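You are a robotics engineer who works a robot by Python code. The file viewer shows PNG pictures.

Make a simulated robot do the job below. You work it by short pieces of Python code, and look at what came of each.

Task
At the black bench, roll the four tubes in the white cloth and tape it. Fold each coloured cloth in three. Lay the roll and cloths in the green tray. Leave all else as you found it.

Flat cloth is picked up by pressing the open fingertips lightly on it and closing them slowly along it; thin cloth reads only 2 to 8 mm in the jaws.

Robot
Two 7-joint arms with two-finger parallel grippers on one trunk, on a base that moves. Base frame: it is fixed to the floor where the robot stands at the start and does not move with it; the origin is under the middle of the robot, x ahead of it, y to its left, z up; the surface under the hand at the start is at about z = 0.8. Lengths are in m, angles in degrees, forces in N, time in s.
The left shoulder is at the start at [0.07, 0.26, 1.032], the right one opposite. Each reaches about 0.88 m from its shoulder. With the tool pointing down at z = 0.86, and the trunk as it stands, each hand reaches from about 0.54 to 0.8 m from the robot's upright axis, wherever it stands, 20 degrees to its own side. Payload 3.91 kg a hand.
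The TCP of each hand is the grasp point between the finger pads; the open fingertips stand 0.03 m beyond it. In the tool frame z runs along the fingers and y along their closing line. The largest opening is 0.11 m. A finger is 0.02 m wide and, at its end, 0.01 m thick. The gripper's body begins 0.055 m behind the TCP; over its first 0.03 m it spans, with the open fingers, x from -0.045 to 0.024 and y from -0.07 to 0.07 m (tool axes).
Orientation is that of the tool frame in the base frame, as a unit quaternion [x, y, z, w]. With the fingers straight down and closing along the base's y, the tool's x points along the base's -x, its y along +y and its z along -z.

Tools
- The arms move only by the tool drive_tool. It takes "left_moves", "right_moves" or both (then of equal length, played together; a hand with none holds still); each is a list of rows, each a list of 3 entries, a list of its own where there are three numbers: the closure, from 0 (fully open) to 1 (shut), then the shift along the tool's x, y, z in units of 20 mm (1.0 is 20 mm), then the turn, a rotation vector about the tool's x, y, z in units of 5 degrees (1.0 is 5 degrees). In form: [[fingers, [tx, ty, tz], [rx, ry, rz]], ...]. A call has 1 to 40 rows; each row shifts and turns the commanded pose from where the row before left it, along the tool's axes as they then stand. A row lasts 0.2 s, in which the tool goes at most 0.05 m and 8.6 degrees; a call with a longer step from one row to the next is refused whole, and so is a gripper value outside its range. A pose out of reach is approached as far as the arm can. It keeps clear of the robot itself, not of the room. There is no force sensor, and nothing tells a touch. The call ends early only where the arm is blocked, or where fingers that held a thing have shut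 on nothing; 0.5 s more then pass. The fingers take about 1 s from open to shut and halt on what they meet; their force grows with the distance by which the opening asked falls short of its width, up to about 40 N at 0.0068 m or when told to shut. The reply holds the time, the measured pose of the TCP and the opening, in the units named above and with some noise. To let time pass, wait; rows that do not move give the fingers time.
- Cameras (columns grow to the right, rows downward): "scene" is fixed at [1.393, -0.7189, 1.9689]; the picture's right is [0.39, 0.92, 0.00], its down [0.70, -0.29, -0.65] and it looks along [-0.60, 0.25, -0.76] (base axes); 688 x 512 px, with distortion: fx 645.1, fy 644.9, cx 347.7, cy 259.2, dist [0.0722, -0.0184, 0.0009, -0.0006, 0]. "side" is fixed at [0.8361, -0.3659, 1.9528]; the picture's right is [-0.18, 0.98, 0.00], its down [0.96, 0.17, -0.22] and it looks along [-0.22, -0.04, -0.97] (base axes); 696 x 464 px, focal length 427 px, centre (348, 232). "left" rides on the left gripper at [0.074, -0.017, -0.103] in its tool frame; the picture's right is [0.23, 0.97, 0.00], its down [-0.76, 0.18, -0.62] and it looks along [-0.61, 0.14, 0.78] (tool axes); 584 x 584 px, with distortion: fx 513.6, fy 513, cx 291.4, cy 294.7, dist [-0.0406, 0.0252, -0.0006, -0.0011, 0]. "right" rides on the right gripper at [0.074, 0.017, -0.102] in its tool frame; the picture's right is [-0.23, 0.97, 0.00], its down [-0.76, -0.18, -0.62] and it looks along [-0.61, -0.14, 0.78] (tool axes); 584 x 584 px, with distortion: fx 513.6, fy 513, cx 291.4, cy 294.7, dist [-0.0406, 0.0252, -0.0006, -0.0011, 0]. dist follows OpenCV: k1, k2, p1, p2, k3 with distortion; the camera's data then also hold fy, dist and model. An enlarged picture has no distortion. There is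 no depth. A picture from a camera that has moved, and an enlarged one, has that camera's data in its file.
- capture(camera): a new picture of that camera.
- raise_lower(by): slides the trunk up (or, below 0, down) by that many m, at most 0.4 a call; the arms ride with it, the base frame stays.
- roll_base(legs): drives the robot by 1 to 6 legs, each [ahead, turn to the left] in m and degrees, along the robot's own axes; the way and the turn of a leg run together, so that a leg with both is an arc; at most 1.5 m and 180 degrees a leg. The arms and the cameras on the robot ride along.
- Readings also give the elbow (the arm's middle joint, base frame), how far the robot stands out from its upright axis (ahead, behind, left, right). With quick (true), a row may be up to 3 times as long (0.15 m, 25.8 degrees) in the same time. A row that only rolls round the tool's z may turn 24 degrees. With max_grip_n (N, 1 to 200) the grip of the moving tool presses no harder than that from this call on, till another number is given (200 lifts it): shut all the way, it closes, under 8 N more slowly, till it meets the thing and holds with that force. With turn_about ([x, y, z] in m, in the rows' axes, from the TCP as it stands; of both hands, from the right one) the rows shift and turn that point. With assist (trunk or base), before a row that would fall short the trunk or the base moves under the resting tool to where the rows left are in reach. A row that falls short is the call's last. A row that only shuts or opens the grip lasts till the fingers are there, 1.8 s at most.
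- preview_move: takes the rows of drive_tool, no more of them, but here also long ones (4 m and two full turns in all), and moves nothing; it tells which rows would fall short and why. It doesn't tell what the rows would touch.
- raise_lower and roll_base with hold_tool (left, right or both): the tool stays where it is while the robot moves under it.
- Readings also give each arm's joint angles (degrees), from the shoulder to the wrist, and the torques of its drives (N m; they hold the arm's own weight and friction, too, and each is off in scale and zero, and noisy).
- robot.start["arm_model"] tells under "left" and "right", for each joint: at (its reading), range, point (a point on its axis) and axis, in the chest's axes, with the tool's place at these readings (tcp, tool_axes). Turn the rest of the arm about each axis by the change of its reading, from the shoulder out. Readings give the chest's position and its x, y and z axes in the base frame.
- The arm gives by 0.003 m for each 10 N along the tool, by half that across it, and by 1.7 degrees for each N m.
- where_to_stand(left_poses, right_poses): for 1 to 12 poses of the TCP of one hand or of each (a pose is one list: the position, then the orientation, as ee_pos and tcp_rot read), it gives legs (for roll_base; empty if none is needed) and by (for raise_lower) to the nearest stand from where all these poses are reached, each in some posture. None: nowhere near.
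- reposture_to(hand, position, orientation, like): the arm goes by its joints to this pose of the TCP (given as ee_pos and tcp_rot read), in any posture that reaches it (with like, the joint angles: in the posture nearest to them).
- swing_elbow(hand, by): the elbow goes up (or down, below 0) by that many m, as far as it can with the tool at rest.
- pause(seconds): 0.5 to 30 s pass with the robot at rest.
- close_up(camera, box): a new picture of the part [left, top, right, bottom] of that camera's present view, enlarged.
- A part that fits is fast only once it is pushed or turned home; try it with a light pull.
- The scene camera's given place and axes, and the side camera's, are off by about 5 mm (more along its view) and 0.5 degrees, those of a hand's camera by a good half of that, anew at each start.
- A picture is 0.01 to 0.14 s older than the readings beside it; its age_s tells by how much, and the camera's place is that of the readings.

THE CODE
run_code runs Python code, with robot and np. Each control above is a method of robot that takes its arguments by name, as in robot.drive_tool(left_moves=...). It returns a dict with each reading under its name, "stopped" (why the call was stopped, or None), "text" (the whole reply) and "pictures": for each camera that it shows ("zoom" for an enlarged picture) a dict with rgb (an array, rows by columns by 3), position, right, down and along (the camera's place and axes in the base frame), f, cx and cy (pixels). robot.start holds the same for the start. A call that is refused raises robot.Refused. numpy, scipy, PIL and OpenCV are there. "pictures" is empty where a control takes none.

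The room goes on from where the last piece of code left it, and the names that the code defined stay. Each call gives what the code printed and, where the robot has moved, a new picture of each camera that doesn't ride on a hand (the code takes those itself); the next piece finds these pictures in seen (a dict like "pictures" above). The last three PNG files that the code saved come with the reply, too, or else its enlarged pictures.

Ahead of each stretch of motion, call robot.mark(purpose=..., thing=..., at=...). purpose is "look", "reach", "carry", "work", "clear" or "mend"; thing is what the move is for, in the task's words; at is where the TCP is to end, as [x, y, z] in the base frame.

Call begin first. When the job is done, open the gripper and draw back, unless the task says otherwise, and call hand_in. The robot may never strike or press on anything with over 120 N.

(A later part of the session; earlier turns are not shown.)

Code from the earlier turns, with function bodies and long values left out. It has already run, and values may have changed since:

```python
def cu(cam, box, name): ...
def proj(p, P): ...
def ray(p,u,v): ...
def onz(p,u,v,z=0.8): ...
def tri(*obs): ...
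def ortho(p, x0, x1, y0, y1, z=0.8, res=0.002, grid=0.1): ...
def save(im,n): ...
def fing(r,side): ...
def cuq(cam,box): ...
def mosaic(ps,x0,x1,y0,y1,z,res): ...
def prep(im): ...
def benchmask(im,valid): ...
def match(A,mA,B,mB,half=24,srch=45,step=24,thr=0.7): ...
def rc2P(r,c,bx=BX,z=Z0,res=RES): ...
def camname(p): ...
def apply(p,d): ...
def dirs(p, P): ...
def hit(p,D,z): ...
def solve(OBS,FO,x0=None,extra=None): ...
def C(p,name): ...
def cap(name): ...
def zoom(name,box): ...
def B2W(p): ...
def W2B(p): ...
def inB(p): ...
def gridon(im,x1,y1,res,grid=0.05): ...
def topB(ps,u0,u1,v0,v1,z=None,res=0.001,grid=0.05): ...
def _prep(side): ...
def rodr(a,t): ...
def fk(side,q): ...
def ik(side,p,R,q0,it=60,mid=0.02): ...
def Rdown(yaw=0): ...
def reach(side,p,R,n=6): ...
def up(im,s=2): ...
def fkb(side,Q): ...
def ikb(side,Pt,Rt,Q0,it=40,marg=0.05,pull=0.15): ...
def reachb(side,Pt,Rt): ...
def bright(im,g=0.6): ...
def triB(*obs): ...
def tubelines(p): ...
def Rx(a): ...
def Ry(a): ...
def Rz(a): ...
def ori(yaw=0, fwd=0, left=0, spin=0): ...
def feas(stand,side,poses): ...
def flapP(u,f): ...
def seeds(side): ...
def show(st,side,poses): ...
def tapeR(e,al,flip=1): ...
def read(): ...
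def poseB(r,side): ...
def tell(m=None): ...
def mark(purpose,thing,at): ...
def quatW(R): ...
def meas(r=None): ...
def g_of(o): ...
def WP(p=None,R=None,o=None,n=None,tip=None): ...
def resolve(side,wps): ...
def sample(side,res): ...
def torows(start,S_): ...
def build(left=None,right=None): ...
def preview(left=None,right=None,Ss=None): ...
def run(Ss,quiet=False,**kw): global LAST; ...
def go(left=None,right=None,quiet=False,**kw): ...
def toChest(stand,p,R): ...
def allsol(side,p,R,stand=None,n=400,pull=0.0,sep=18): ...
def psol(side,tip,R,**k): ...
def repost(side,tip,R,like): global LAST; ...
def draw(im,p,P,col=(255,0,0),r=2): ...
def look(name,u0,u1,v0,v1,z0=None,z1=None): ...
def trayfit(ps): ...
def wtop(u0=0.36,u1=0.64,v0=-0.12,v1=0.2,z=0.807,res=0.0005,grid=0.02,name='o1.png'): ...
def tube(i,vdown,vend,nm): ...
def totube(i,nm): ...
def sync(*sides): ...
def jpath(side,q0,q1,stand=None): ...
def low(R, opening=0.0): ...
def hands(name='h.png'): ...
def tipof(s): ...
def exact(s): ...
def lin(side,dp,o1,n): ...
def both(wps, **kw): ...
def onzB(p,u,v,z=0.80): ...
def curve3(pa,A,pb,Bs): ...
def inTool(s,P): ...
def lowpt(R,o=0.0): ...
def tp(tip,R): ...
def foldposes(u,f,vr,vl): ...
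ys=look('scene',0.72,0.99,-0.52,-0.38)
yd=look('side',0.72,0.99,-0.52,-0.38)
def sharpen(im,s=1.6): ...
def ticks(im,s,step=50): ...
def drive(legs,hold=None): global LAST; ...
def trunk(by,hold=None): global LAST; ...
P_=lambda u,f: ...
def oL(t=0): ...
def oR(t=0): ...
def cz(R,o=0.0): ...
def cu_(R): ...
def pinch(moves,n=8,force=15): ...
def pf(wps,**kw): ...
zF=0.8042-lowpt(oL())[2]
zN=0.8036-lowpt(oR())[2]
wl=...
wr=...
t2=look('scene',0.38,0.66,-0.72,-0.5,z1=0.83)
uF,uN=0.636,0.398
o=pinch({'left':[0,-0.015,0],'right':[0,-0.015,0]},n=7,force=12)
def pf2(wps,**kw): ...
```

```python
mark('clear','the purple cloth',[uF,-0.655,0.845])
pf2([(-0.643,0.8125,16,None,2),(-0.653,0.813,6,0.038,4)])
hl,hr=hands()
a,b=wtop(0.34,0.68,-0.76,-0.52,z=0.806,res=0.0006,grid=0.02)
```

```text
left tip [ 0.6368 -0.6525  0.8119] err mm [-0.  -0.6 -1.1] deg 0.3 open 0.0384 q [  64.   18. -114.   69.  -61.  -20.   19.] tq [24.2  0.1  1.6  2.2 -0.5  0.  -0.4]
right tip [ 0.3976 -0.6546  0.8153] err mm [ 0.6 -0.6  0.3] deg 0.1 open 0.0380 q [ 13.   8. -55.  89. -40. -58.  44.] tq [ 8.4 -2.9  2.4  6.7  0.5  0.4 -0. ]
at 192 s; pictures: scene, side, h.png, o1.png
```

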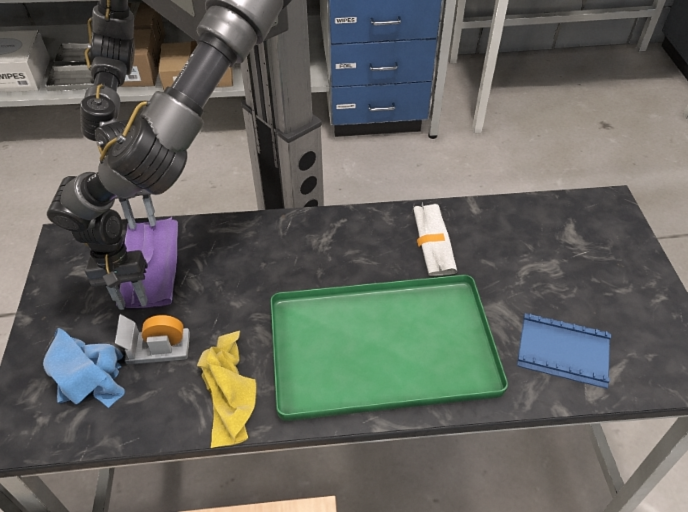

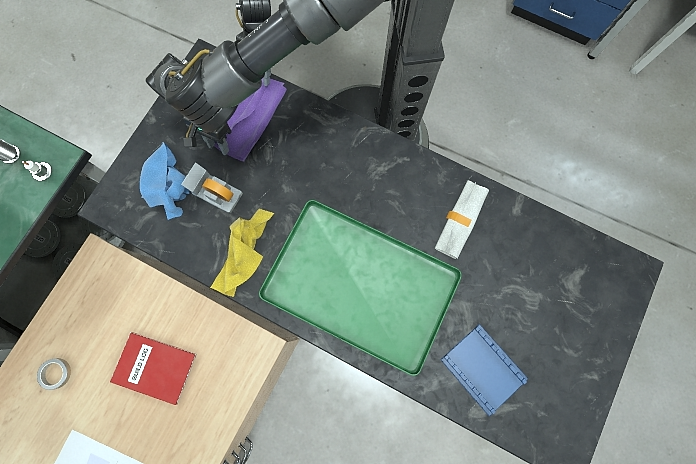

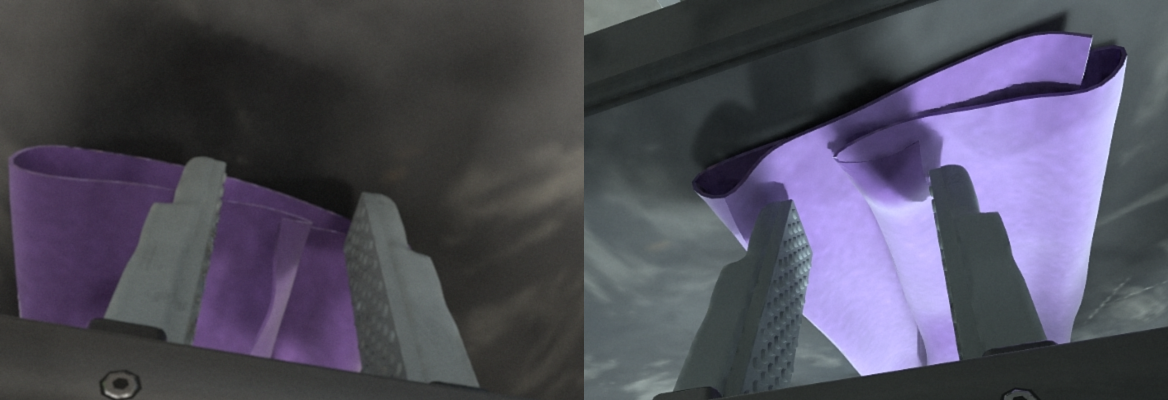

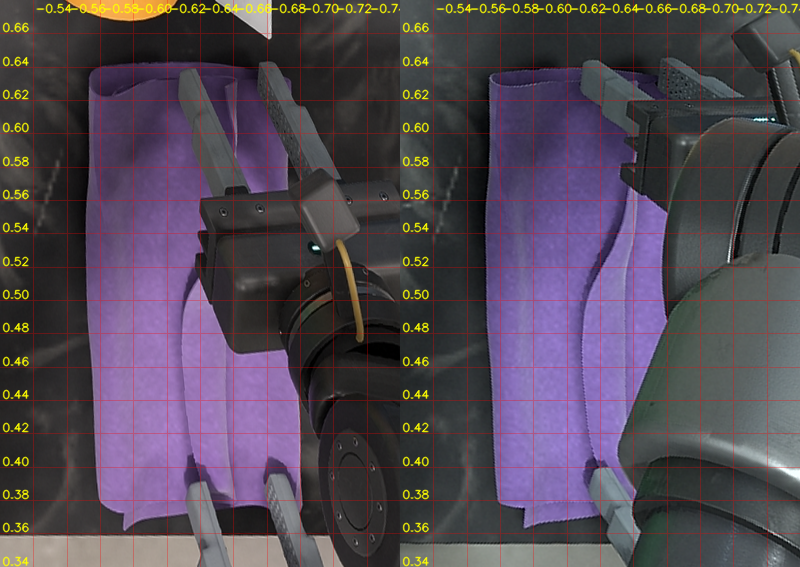

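```python
mark('work','the purple cloth',[uF,-0.73,0.84])
zF=0.8058-lowpt(oL())[2]; zN=0.8052-lowpt(oR())[2]
wl=[WP(tip=(0.630,-0.648,zF+0.003),R=oL(),n=2),WP(tip=(0.625,-0.648,zF),n=2),WP(tip=(0.625,-0.70,zF),n=5),WP(tip=(0.625,-0.725,zF+0.012),n=2),WP(tip=(0.63,-0.735,0.85),n=2)]
wr=[WP(tip=(0.42,-0.638,zN+0.006),R=oR(),n=2),WP(tip=(0.44,-0.638,zN),n=2),WP(tip=(0.44,-0.705,zN),n=5),WP(tip=(0.44,-0.73,zN+0.012),n=2),WP(tip=(0.42,-0.74,0.85),n=2)]
if 'every row' in preview(left=wl,right=wr)['text']: go(left=wl,right=wr)
hl,hr=hands()
a,b=wtop(0.34,0.68,-0.76,-0.52,z=0.806,res=0.0006,grid=0.02)
```

```text
preview 13 rows: every row is in reach
left tip [ 0.6302 -0.7355  0.849 ] err mm [ 0.4 -0.6 -0.9] deg 0.5 open 0.0384 q [  67.   13. -110.   63.  -61.  -18.   17.] tq [25.8 -1.7  1.8  2.  -0.4 -0.1 -0.3]
right tip [ 0.4207 -0.7397  0.8504] err mm [0.7 0.2 0.4] deg 0.2 open 0.0380 q [ 19.   8. -47.  87. -49. -61.  45.] tq [11.9 -3.2  3.2  6.6  0.5  0.4  0. ]
at 195 s; pictures: scene, side, h.png, o1.png
```

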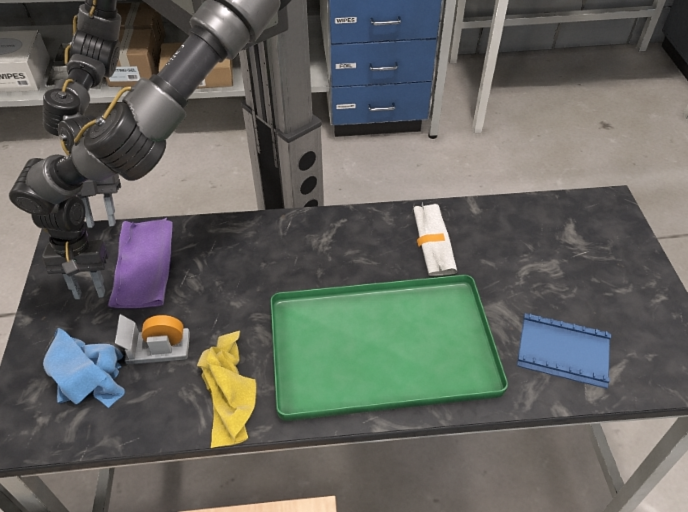

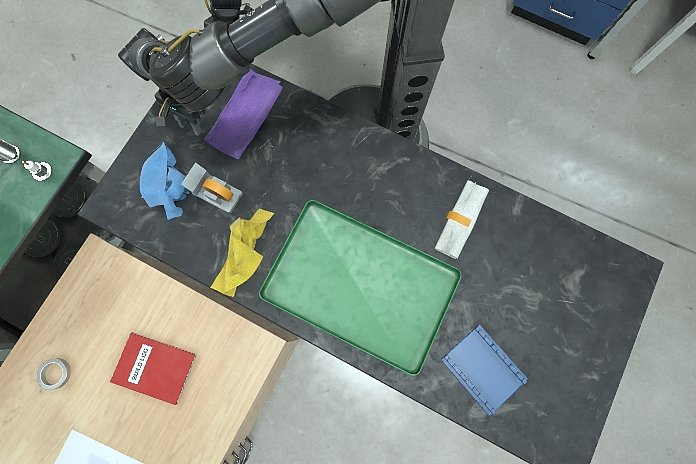

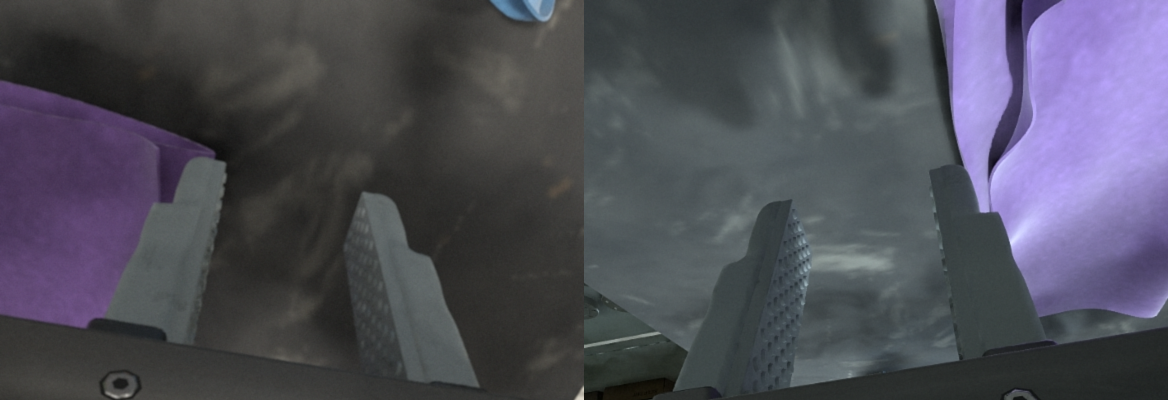

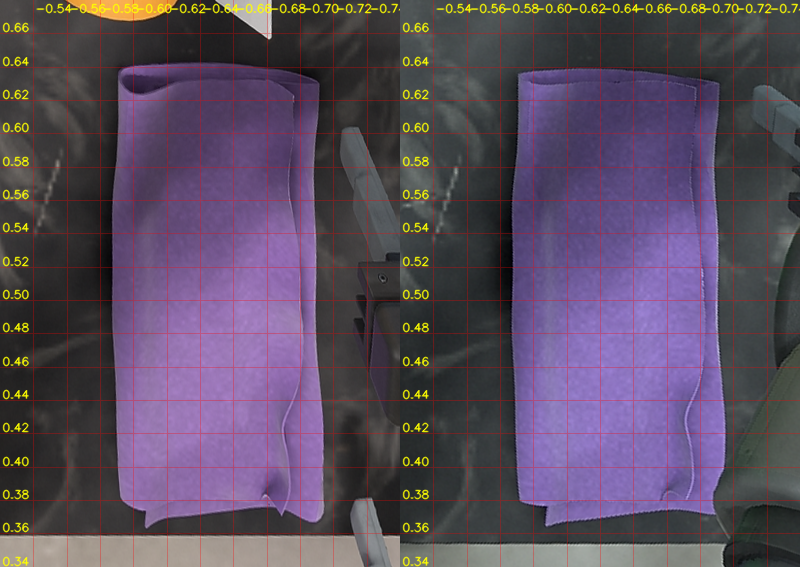

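```python
print('Y1',triB((yd,445,263),(ys,476,227)),'Y2',triB((yd,227.5,391),(ys,308,488)),'Y3',triB((yd,491.5,84),(ys,417,38)))
print('fold tips',triB((yd,325,429),(ys,451,452)),triB((yd,288.5,414),(ys,397,462)))
print('top',triB((yd,349,101),(ys,301,108)),triB((yd,308,143),(ys,253,173)))
# column: where it crosses the bench edge in the start picture, and symmetric foot corners
cz_=C(cuq('side',[340,20,620,230]),'side')
for z in (0.2,0.25,0.3,0.35): print(z,onz(cz_,263,243,z).round(3),onz(cz_,382,262,z).round(3))
Y1=np.array([0.858,-0.400]); Y2=np.array([0.968,-0.460])
for ub in (0.2,0.24):
  for zc in (1.22,1.3,1.36):
    for vb,ph in ((-0.40,0),(-0.43,0),(-0.35,10),(-0.43,15)):
        st=(ub,vb,ph,zc)
        print(st,'L',show(st,'left',[tp((*Y1,0.805),ori(0,f)) for f in (15,25,35)]+[tp((0.86,-0.29,0.87),ori(-45,30))]),'R',show(st,'right',[tp((*Y2,0.805),ori(0,f)) for f in (25,35,45)]))
save(np.hstack([topB([ys],0.70,1.0,-0.54,-0.34,z=0.803,res=0.0004,grid=0.02),topB([yd],0.70,1.0,-0.54,-0.34,z=0.803,res=0.0004,grid=0.02)]),'o1.png')
```

```text
Y1 (array([ 0.8468, -0.3886,  0.8001]), [0.0001, 0.0001]) Y2 (array([ 0.9852, -0.4714,  0.7992]), [0.0001, 0.0001]) Y3 (array([ 0.7279, -0.4203,  0.8078]), [0.0001, 0.0001])
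fold tips (array([ 0.9763, -0.4007,  0.8063]), [0.0, 0.0]) (array([ 0.979 , -0.4269,  0.8058]), [0.0003, 0.0003])
top (array([ 0.7876, -0.4816,  0.8408]), [0.0052, 0.0052]) (array([ 0.8213, -0.501 ,  0.8295]), [0.001, 0.001])
0.2 [-0.081 -0.106  0.2  ] [-0.083  0.134  0.2  ]
0.25 [-0.055 -0.113  0.25 ] [-0.057  0.12   0.25 ]
0.3 [-0.029 -0.12   0.3  ] [-0.031  0.106  0.3  ]
0.35 [-0.003 -0.128  0.35 ] [-0.005  0.092  0.35 ]
(0.2, -0.4, 0, 1.22) L 13 18 24 34 R 14 18 21
(0.2, -0.43, 0, 1.22) L 12 17 27 35 R  9 15 18
(0.2, -0.35, 10, 1.22) L  .  .  5 27 R 28 31 34
(0.2, -0.43, 15, 1.22) L  .  3 10 28 R 27 31 34
(0.2, -0.4, 0, 1.3) L 13 19 24 41 R  . 13 16
(0.2, -0.43, 0, 1.3) L 17 24 28 41 R  .  6 12
(0.2, -0.35, 10, 1.3) L  .  .  . 24 R 27 30 31
(0.2, -0.43, 15, 1.3) L  .  .  7 25 R 26 29 30
(0.2, -0.4, 0, 1.36) L  8 16 20 44 R  .  .  .
(0.2, -0.43, 0, 1.36) L 13 21 25 46 R  .  .  .
(0.2, -0.35, 10, 1.36) L  .  .  . 21 R 25 27 28
(0.2, -0.43, 15, 1.36) L  .  .  . 20 R 23 26 26
(0.24, -0.4, 0, 1.22) L 10 15 23 33 R 16 21 24
(0.24, -0.43, 0, 1.22) L 13 18 26 34 R 14 18 21
(0.24, -0.35, 10, 1.22) L  .  2  8 31 R 27 32 37
(0.24, -0.43, 15, 1.22) L  .  7 13 33 R 27 32 37
(0.24, -0.4, 0, 1.3) L 17 22 27 40 R 15 19 21
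(0.24, -0.43, 0, 1.3) L 18 26 31 41 R 11 16 18
(0.24, -0.35, 10, 1.3) L  .  .  7 30 R 29 32 34
(0.24, -0.43, 15, 1.3) L  .  7 13 32 R 28 31 32
(0.24, -0.4, 0, 1.36) L 15 21 25 46 R  . 14 16
(0.24, -0.43, 0, 1.36) L 19 25 29 47 R  .  8 12
(0.24, -0.35, 10, 1.36) L  .  .  . 27 R 28 30 31
(0.24, -0.43, 15, 1.36) L  .  2  8 29 R 26 28 29
at 195 s; pictures: o1.png
```

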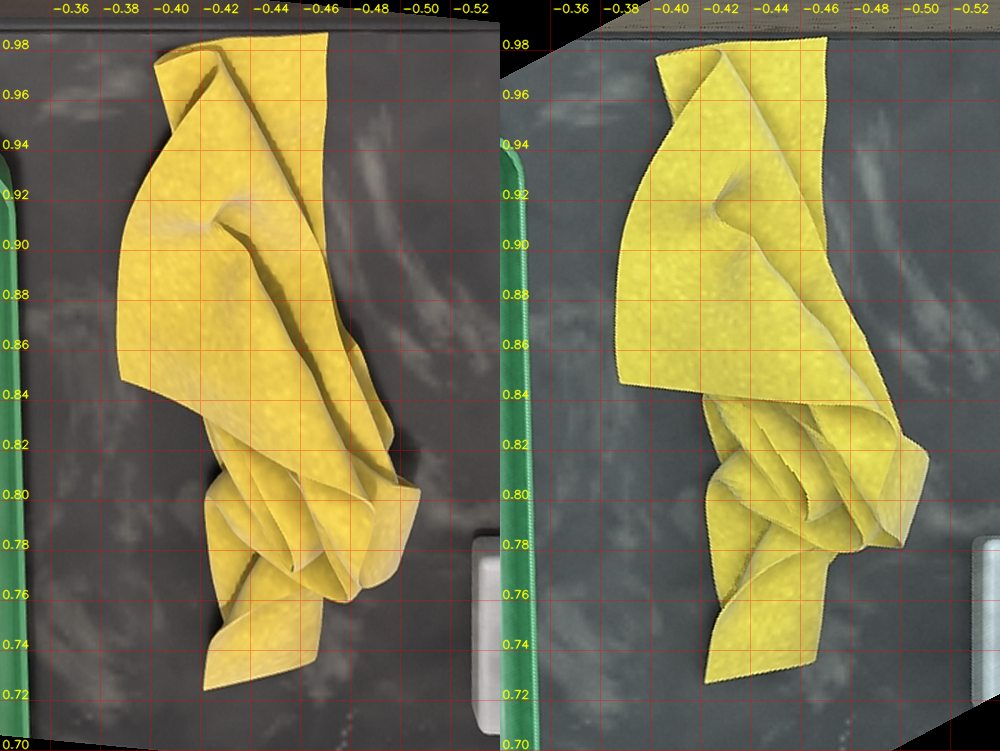

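```python
for zc in (1.34,1.38,1.425):
  for ub in (0.26,0.29):
    st=(ub,-0.42,2,zc)
    print(st,'L',show(st,'left',[tp((0.86,-0.40,0.805),ori(-90,f)) for f in (10,20,30)]+[tp((0.86,-0.32,0.87),ori(0,20,-15,-135)),tp((0.82,-0.33,1.0),ori(0,35,-5,180)),tp((0.82,-0.33,1.18),ori(0,55,0,180))]),
      'R',show(st,'right',[tp((0.975,-0.46,0.805),ori(0,f)) for f in (25,35,45)]+[tp((0.82,-0.53,1.0),ori(0,35)),tp((0.82,-0.53,1.18),ori(0,55))]))
for ub in (-0.02,0.04,0.10):
    st=(ub,-0.435,0,1.425)
    for f0 in (0,15):
        path=[(0.70,1.17,55+f0),(0.55,1.08,45+f0),(0.45,0.98,30+f0),(0.39,0.91,20+f0),(0.44,0.86,15+f0),(0.48,0.812,10+f0),(0.61,0.805,10+f0)]
        print(st,f0,'L',show(st,'left',[tp((u,-0.335,z),ori(0,f,0,180)) for u,z,f in path]),'R',show(st,'right',[tp((u,-0.535,z),ori(0,f)) for u,z,f in path]))
```

```text
(0.26, -0.42, 2, 1.34) L 11 18 24 37 18 11 R 14 18 20 11  .
(0.29, -0.42, 2, 1.34) L 17 25 30 37 16 10 R 17 21 22  9  .
(0.26, -0.42, 2, 1.38) L  9 11 17 41 21  9 R  . 14 16 18  5
(0.29, -0.42, 2, 1.38) L 13 20 25 41 19  7 R 15 18 19 16  2
(0.26, -0.42, 2, 1.425) L  .  .  . 39 30 13 R  .  .  . 26 12
(0.29, -0.42, 2, 1.425) L  9 11 16 42 27  9 R  . 13 13 24  8
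(-0.02, -0.435, 0, 1.425) 0 L 37 21 18 20 28 29 17 R 34 22 19 21 28 23 15
(-0.02, -0.435, 0, 1.425) 15 L 42 25 24 27 41 41 29 R 37 25 24 27 40 31 21
(0.04, -0.435, 0, 1.425) 0 L 27 15 15 19 26 27 28 R 27 15 15 19 26 26 20
(0.04, -0.435, 0, 1.425) 15 L 32 14 15 20 36 44 36 R 25 14 15 20 36 36 26
(0.1, -0.435, 0, 1.425) 0 L 19  8 11 17 24 29 31 R 19  8 11 17 25 30 22
(0.1, -0.435, 0, 1.425) 15 L 21  8 11 15 28 43 40 R 21  8 11 16 26 41 30
at 195 s; pictures: none, as the robot has not moved
```

```python
def before(stand,tip,R):
    # the pose that becomes (tip,R) once the robot has ridden from here to that stand
    s0=meas()['stand']; D=Rz(s0[2]-stand[2]); o1=np.array([stand[0],stand[1],stand[3]]); o0=np.array([s0[0],s0[1],s0[3]])
    return D@(np.array(tip)-o1)+o0, D@R
def legs_to(stand,arc=0.0,back=False):
    s0=meas()['stand']; d=np.array(stand[:2])-np.array(s0[:2]); L=np.linalg.norm(d); ch=np.degrees(np.arctan2(d[1],d[0]))+(180 if back else 0)
    wrap=lambda a:(a+180)%360-180
    half=wrap(stand[2]-ch); t1=wrap(ch-half-s0[2]); h=np.radians(half); Larc=L*(h/np.sin(h) if abs(h)>1e-6 else 1)
    return [[0,t1],[-Larc if back else Larc,2*half]]
SY=(0.29,-0.42,2,1.39)
tl_,Rl_=before(SY,(0.80,-0.37,0.945),ori(-90,22)); tr_,Rr_=before(SY,(0.80,-0.62,0.98),ori(0,42))
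print(tl_,tr_,legs_to(SY))
wl=[WP(tip=(0.60,-0.76,0.93),R=ori(0,12,-8,-172),o=0.034,n=4),WP(tip=tl_,R=Rl_,n=7)]
wr=[WP(tip=(0.38,-0.80,0.92),R=ori(-15,30),o=0.032,n=4),WP(tip=tr_,R=Rr_,n=7)]
if 'every row' in preview(left=wl,right=wr)['text']:
    mark('reach','the yellow cloth',[0.80,-0.36,0.97])
    go(left=wl,right=wr)
    drive(legs_to(SY)); trunk(SY[3]-meas()['stand'][3]); m=tell()
    hl,hr=hands()
```

```text
[ 0.4761 -0.7982  0.9798] [ 0.268  -0.9368  1.0148] [[0, np.float64(37.092011676957924)], [np.float64(0.14019882115223692), np.float64(19.2368445322316)]]
preview 11 rows: every row is in reach
left tip [ 0.4765 -0.7989  0.9795] err mm [ 0.5 -0.6 -0.3] deg 0.3 open 0.0353 q [ 67.  18. -86.  85. -64. -10.  57.] tq [25.  -1.   3.8  3.7  0.4  0.2 -0.4]
right tip [ 0.2683 -0.9365  1.0149] err mm [0.4 0.3 0.1] deg 0.2 open 0.0319 q [  8.  20. -17. 124. -55. -84.  82.] tq [ 9.3  4.6  3.4  5.3  0.8  0.2 -0.2]
left tcp [ 0.7989 -0.3569  0.9723] tip [ 0.7991 -0.3681  0.9445] z [ 0.   -0.37 -0.93] y [1.   0.01 0.  ] open 0.0353 q [ 68.  18. -88.  85. -63. -10.  58.]
right tcp [ 0.7783 -0.6181  1.0015] tip [ 0.7985 -0.618   0.9793] z [ 0.67  0.   -0.74] y [-0.  1.  0.] open 0.0319 q [ 10.  23. -21. 124. -55. -83.  86.]
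stand [ 0.288 -0.42   2.153  1.39 ] t 202.5
at 203 s; pictures: scene, side, h.png
```

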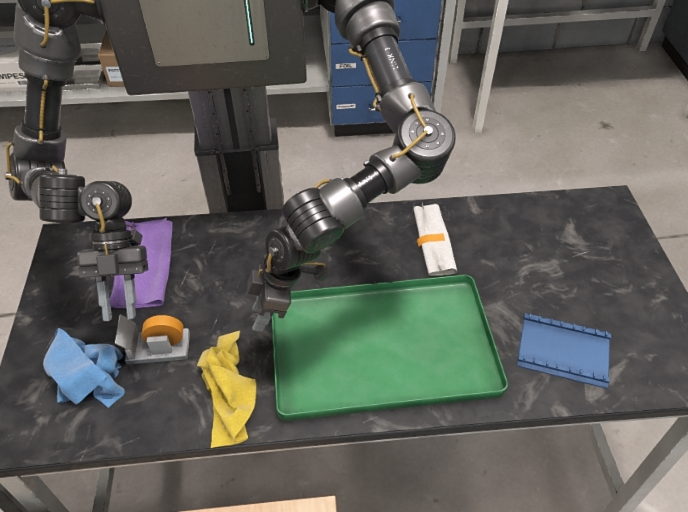

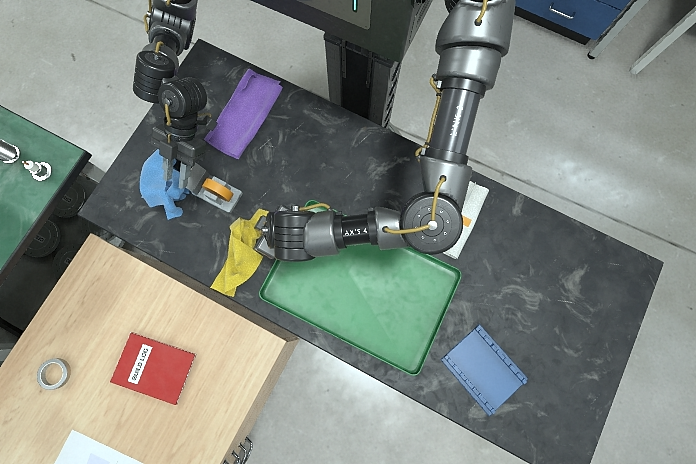

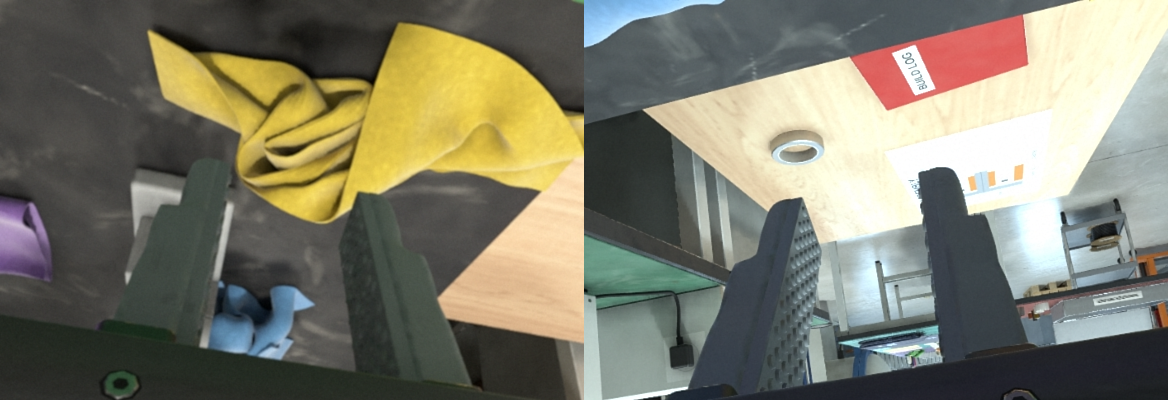

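```python
RY=ori(-90,22)
wl=[WP(tip=(0.852,-0.400,0.85),R=RY,o=0.034,n=4),WP(tip=(0.860,-0.405,0.82),n=2),WP(tip=(0.860,-0.405,cz(RY)+0.0003),n=3)]
up1=[WP(tip=(0.876,-0.395,0.83),n=3),WP(tip=(0.87,-0.335,0.865),R=ori(0,18,-18,-128),n=7)]
r=preview(left=wl+up1)
mark('reach','the yellow cloth',[0.86,-0.394,0.83])
if 'every row' in r['text']:
    go(left=wl)
    hl,hr=hands('h0.png')
    mark('work','the yellow cloth',[0.87,-0.325,0.89])
    o=pinch({'left':[0.0155,0,0]},n=7,force=15)
    hl,hr=hands('h1.png')
    if o['left']>0.0012: go(left=up1)
    ys=look('scene',0.72,0.99,-0.52,-0.32,z1=0.87); yd=look('side',0.72,0.99,-0.52,-0.32,z1=0.87)
    save(np.hstack([topB([ys],0.70,1.0,-0.54,-0.30,z=0.801,res=0.0004,grid=0.02),topB([yd],0.70,1.0,-0.54,-0.30,z=0.801,res=0.0004,grid=0.02)]),'o1.png')
```

```text
preview 20 rows: every row is in reach
left tip [ 0.8616 -0.4058  0.8051] err mm [ 1.4 -0.6  2.1] deg 0.6 open 0.0342 q [ 60.  -5. -99.  29. -49.  10.  32.] tq [23.  -3.  -0.5  2.   0.  -0.1 -0.3]
left tip [ 0.8772 -0.4057  0.8051] err mm [ 1.8 -0.5  2.2] deg 0.5 open 0.0027 q [  62.  -12. -120.   16.  -41.   30.   43.] tq [23.  -3.7 -2.  -0.4  0.  -0.2 -0.3]
left tip [ 0.8705 -0.3348  0.8638] err mm [ 0.5  0.3 -1.2] deg 0.3 open 0.0027 q [  72.   16. -116.   78.  -31.  -17.   20.] tq [26.6 -0.7  3.   2.1  0.6  0.  -0.3]
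at 210 s; pictures: scene, side, h0.png, h1.png, o1.png
```

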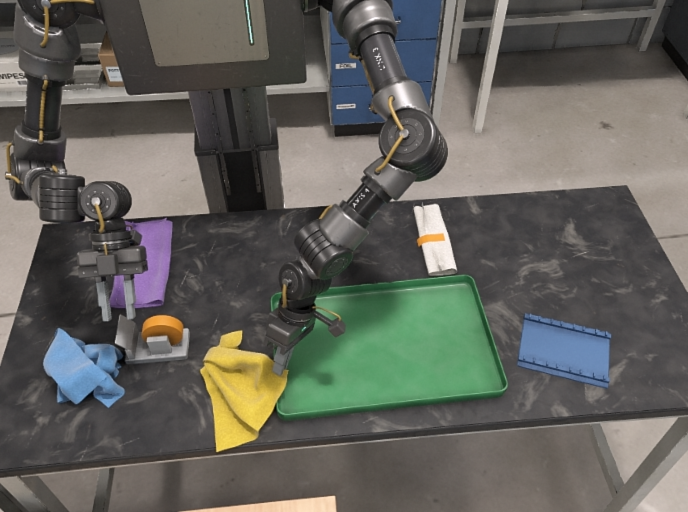

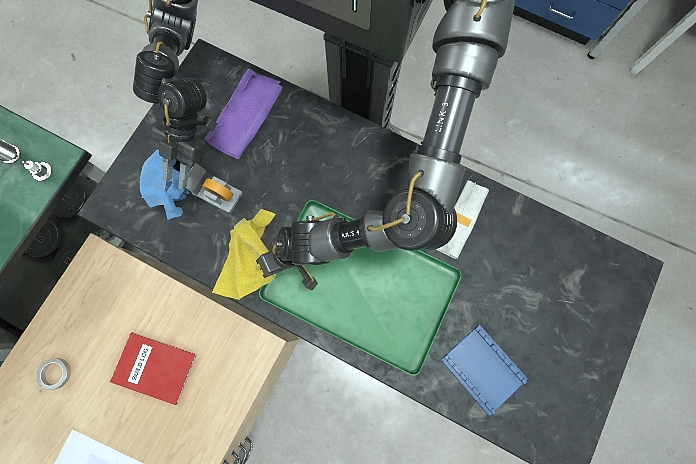

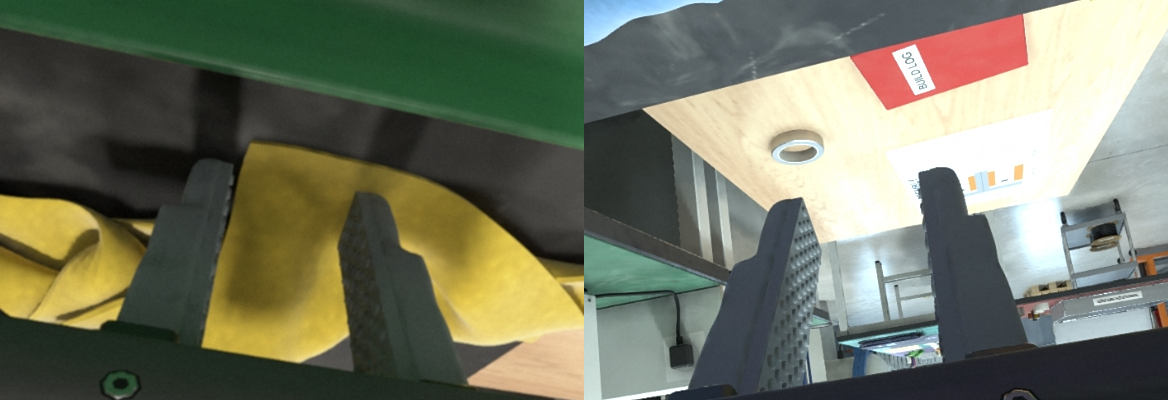

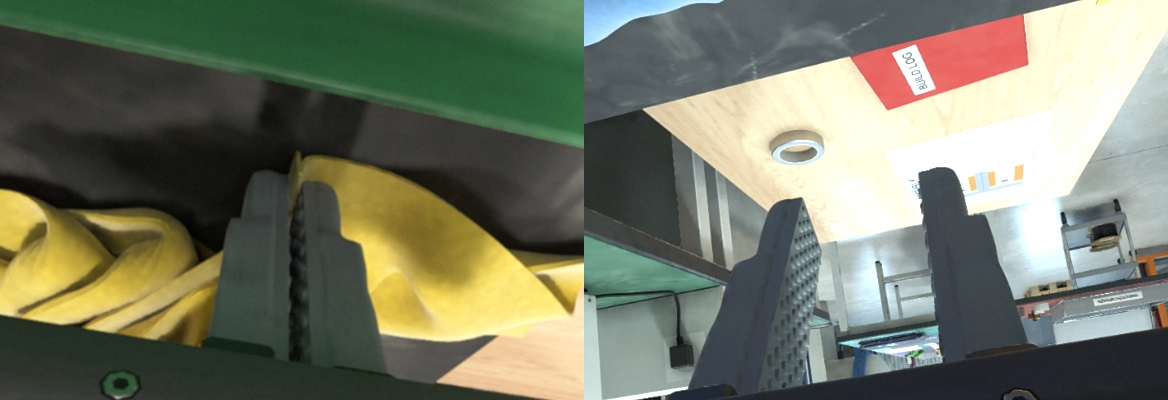

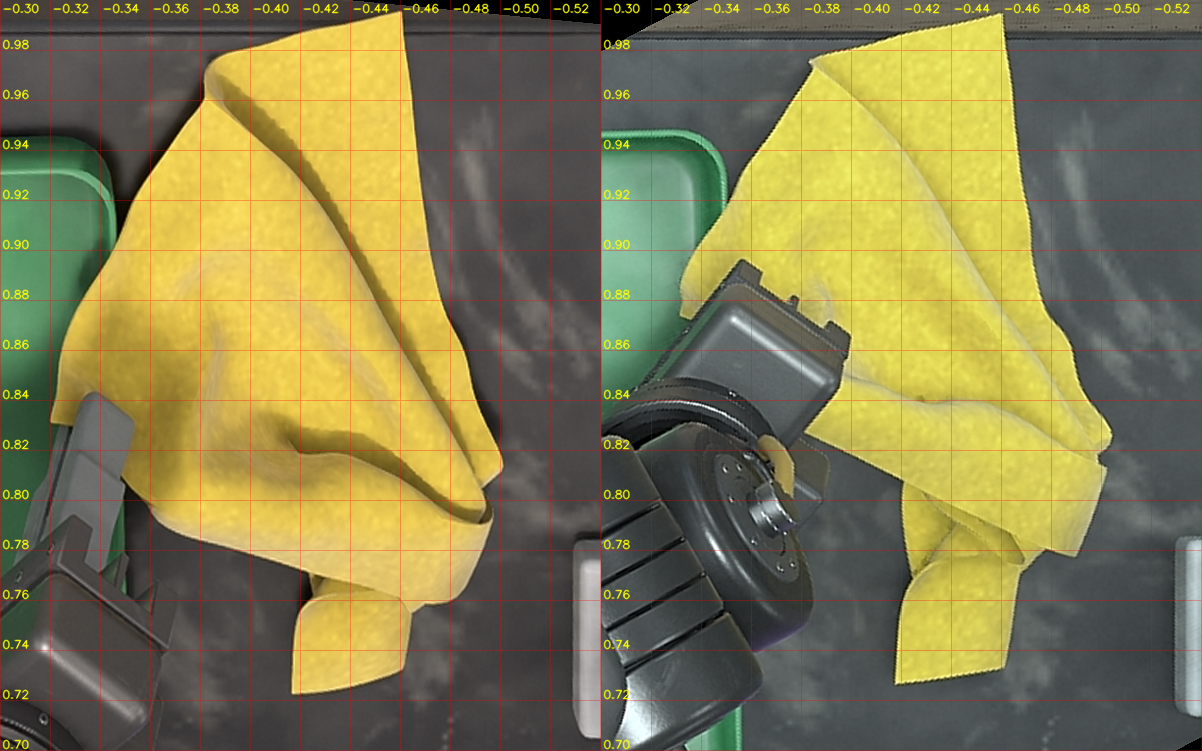

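```python
for f in (28,33):
    RY2=ori(5,f); c=np.array([0.977,-0.448,0.7991])-lowpt(RY2)
    wr=[WP(tip=(0.93,-0.50,0.93),R=ori(3,36),o=0.034,n=6),WP(tip=c+[-0.006,0,0.025],R=RY2,n=4),WP(tip=c,n=3)]
    print(f,end=' '); r=preview(right=wr+[WP(tip=c+[0,0.0155,0],n=2),WP(tip=c+[-0.03,-0.01,0.06],n=3)])
    wl=[WP(tip=(0.86,-0.305,0.875),R=ori(0,20,-18,-140),n=6),WP(n=4),WP(n=3)]
    print(f,end=' with left aside '); r=preview(left=wl+[WP(n=2),WP(n=3)],right=wr+[WP(tip=c+[0,0.0155,0],n=2),WP(tip=c+[-0.03,-0.01,0.06],n=3)])
```

```text
28 preview 18 rows: every row is in reach
28 with left aside preview 18 rows: every row is in reach
33 preview 18 rows: every row is in reach
33 with left aside preview 18 rows: every row is in reach
at 210 s; pictures: scene, side
```

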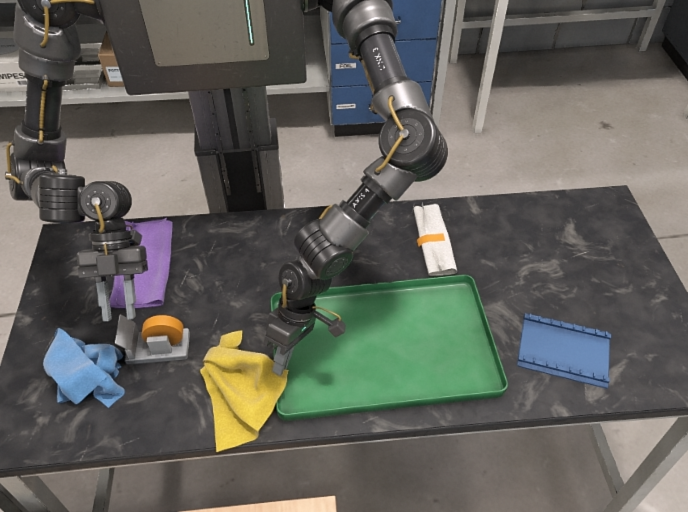

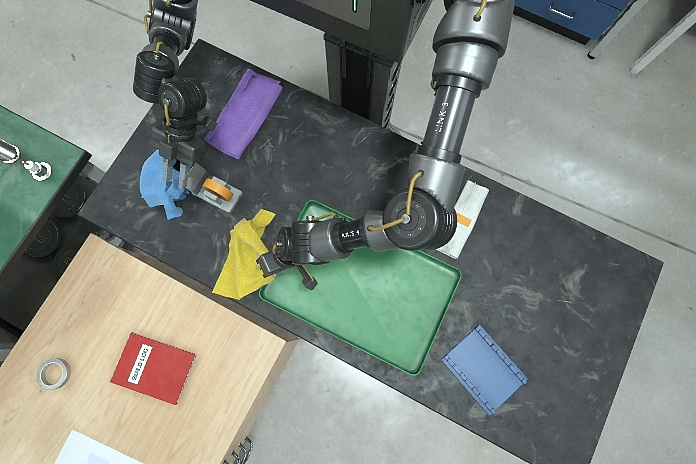

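```python
RY2=ori(5,28); c=np.array([0.977,-0.448,0.7991])-lowpt(RY2)
wr=[WP(tip=(0.93,-0.50,0.93),R=ori(3,36),o=0.034,n=6),WP(tip=c+[-0.006,0,0.025],R=RY2,n=4),WP(tip=c,n=3)]
mark('reach','the yellow cloth',c-0.03*RY2[:,2])
go(right=wr)
hl,hr=hands('h0.png')
mark('work','the yellow cloth',c-0.03*RY2[:,2]+[0,0.015,0])
o=pinch({'right':[-0.0013,0.0155,0]},n=7,force=15)
hl,hr=hands('h1.png')
def oLy(f,t=0): return ori(0,f,t,-180)
wl=[WP(tip=(0.885,-0.335,0.90),R=ori(0,22,-14,-145),n=4),WP(tip=(0.90,-0.338,1.03),R=ori(0,36,-5,-172),n=6),WP(tip=(0.92,-0.34,1.19),R=oLy(55),n=7)]
wr=[WP(tip=(0.955,-0.47,0.875),R=ori(3,30),n=4),WP(tip=(0.915,-0.522,1.03),R=ori(0,38),n=6),WP(tip=(0.92,-0.53,1.19),R=ori(0,55),n=7)]
r=preview(left=wl,right=wr)
```

```text
right tip [ 0.9867 -0.4466  0.8045] err mm [1.1 0.7 0.8] deg 0.3 open 0.0350 q [ 50.  -8. -59.  20. -20. -36.  68.] tq [20.7 -3.2  2.1  3.6  0.9  0.2 -0.2]
right tip [ 0.9852 -0.4309  0.8043] err mm [0.7 0.7 0.5] deg 0.1 open 0.0023 q [ 50. -12. -52.  16. -14. -36.  59.] tq [19.2 -4.3  2.4  3.2  0.6  0.3 -0.1]
preview 17 rows: every row is in reach
at 215 s; pictures: scene, side, h0.png, h1.png
```

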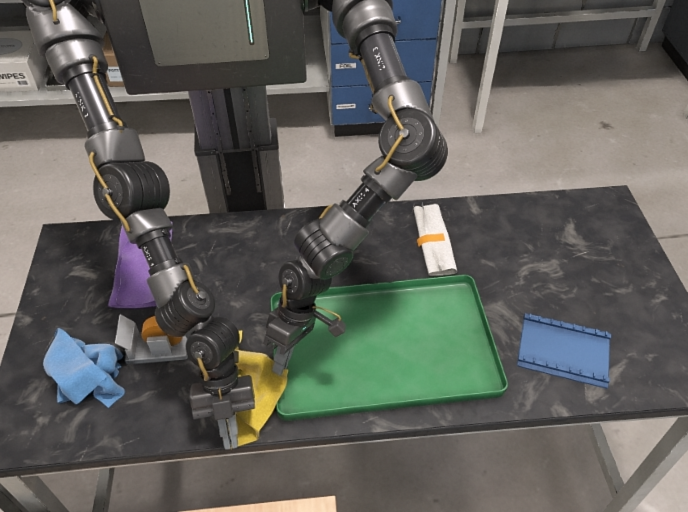

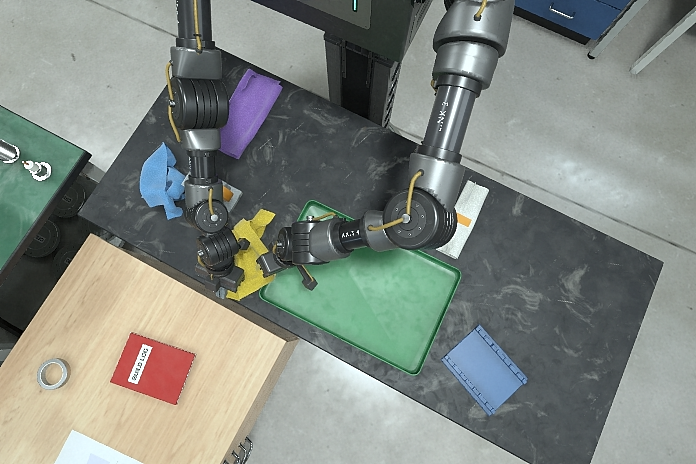

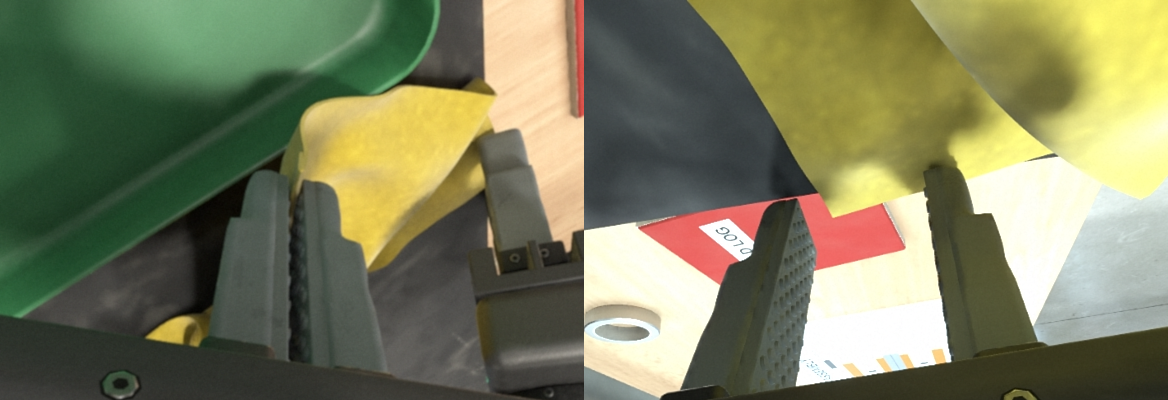

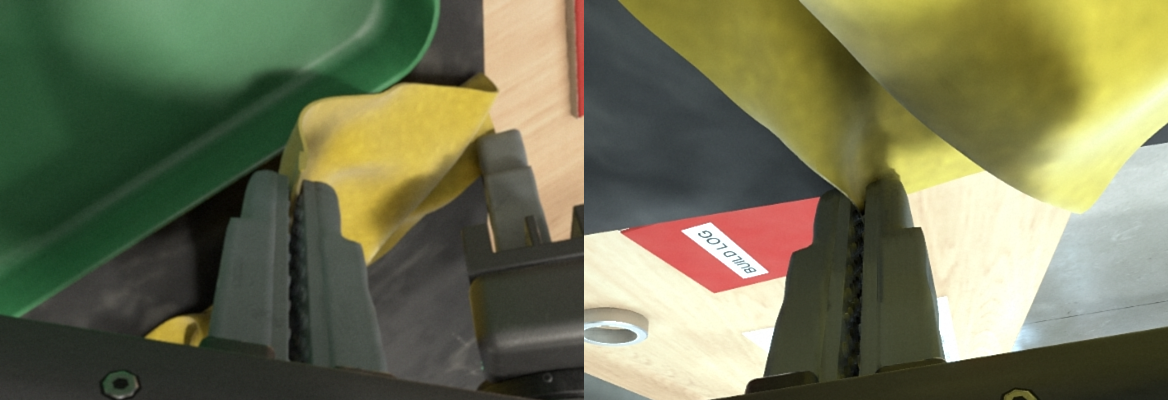

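```python
mark('carry','the yellow cloth',[0.895,-0.435,1.21])
go(left=wl,right=wr)
hl,hr=hands()
t2=look('scene',0.85,0.97,-0.6,-0.28,z0=0.8,z1=1.24); save(t2['rgb'],'z1.png')
```

```text
left tip [ 0.9204 -0.3396  1.1887] err mm [ 0.4  0.4 -1.3] deg 0.2 open 0.0027 q [ 113.    1. -124.  109.  -67.  -42.   18.] tq [25.2  1.1  1.9 -0.8 -0.9 -0.7 -0.3]
right tip [ 0.9212 -0.5296  1.19  ] err mm [ 1.2  0.3 -0. ] deg 0.3 open 0.0027 q [  33.   -4.  -10.  118.  -53. -101.   62.] tq [16.6 -1.2  1.2  3.7  0.8  0.6 -0.1]
at 220 s; pictures: scene, side, h.png, z1.png
```

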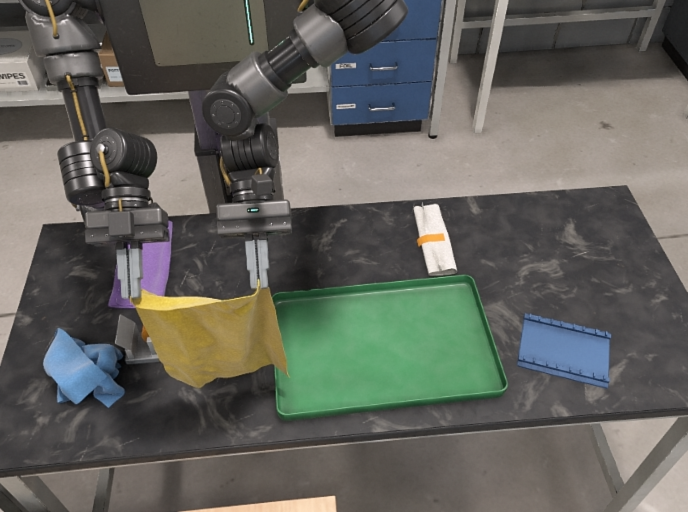

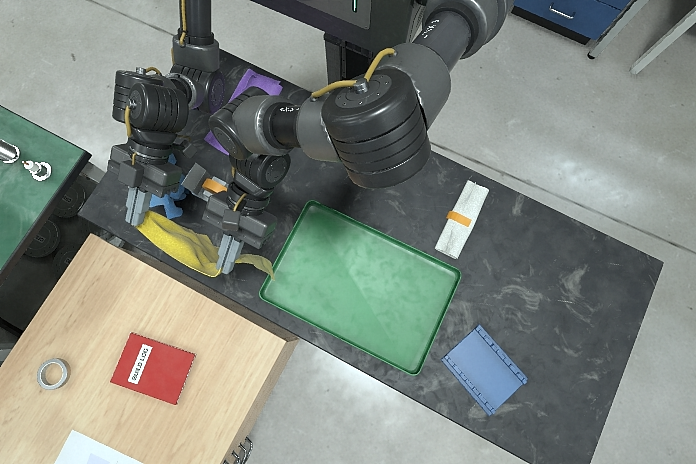

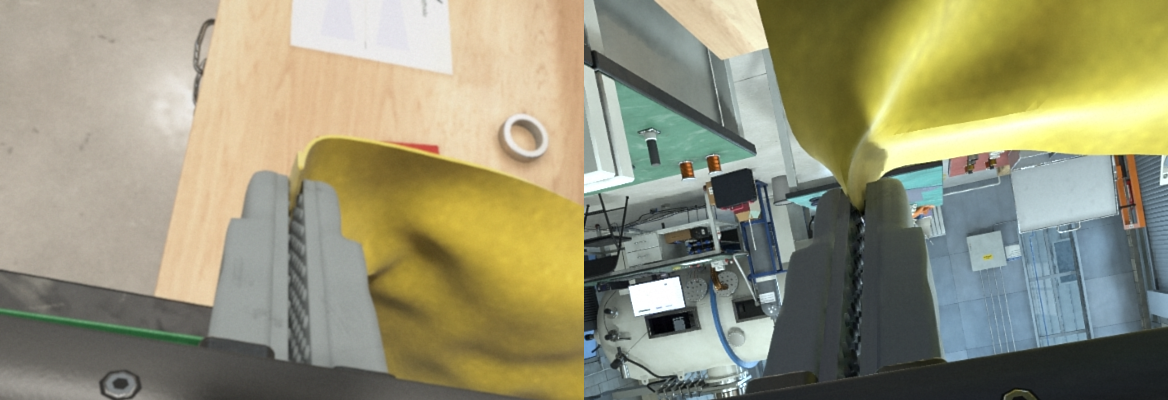

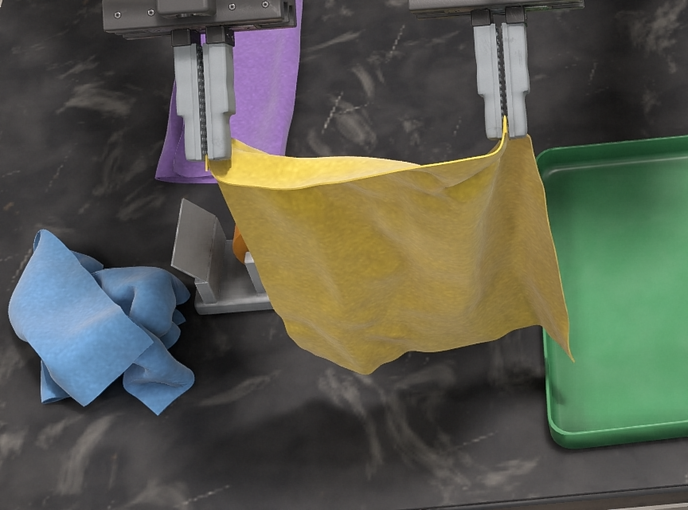

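```python
mark('carry','the yellow cloth',[0.66,-0.435,1.25])
go(left=[WP(tip=(0.935,-0.326,1.20),R=oLy(60),n=3)],right=[WP(tip=(0.935,-0.531,1.20),R=ori(0,60),n=3)])
trunk(0.036); drive([[-0.27,-2]]); m=tell()
hl,hr=hands()
t2=look('scene',0.6,0.72,-0.6,-0.28,z0=0.82,z1=1.27); save(t2['rgb'],'z1.png')
t3=look('side',0.58,0.74,-0.6,-0.28,z0=0.82,z1=1.27); save(t3['rgb'],'z2.png')
```

```text
left tip [ 0.9359 -0.326   1.1989] err mm [ 0.9  0.  -1. ] deg 0.4 open 0.0027 q [ 113.    2. -125.  109.  -66.  -47.   17.] tq [25.5  0.8  2.  -0.6 -0.8 -0.7 -0.4]
right tip [ 0.9371 -0.5312  1.1995] err mm [ 2.1 -0.3 -0.5] deg 0.1 open 0.0027 q [ 37.   4. -18. 116. -55. -96.  74.] tq [17.  -1.2  2.9  3.8  1.   0.2 -0.1]
left tcp [ 0.6408 -0.3547  1.2509] tip [ 0.6667 -0.3556  1.2358] z [ 0.86 -0.03 -0.5 ] y [-0.04 -1.    0.  ] open 0.0027 q [ 113.    2. -126.  109.  -65.  -47.   17.]
right tcp [ 0.6341 -0.5601  1.2518] tip [ 0.6601 -0.561   1.2368] z [ 0.87 -0.03 -0.5 ] y [0.04 1.   0.  ] open 0.0027 q [ 37.   4. -18. 116. -56. -96.  74.]
stand [ 0.017 -0.425 -0.008  1.426] t 225.3
at 226 s; pictures: scene, side, h.png, z1.png, z2.png
```

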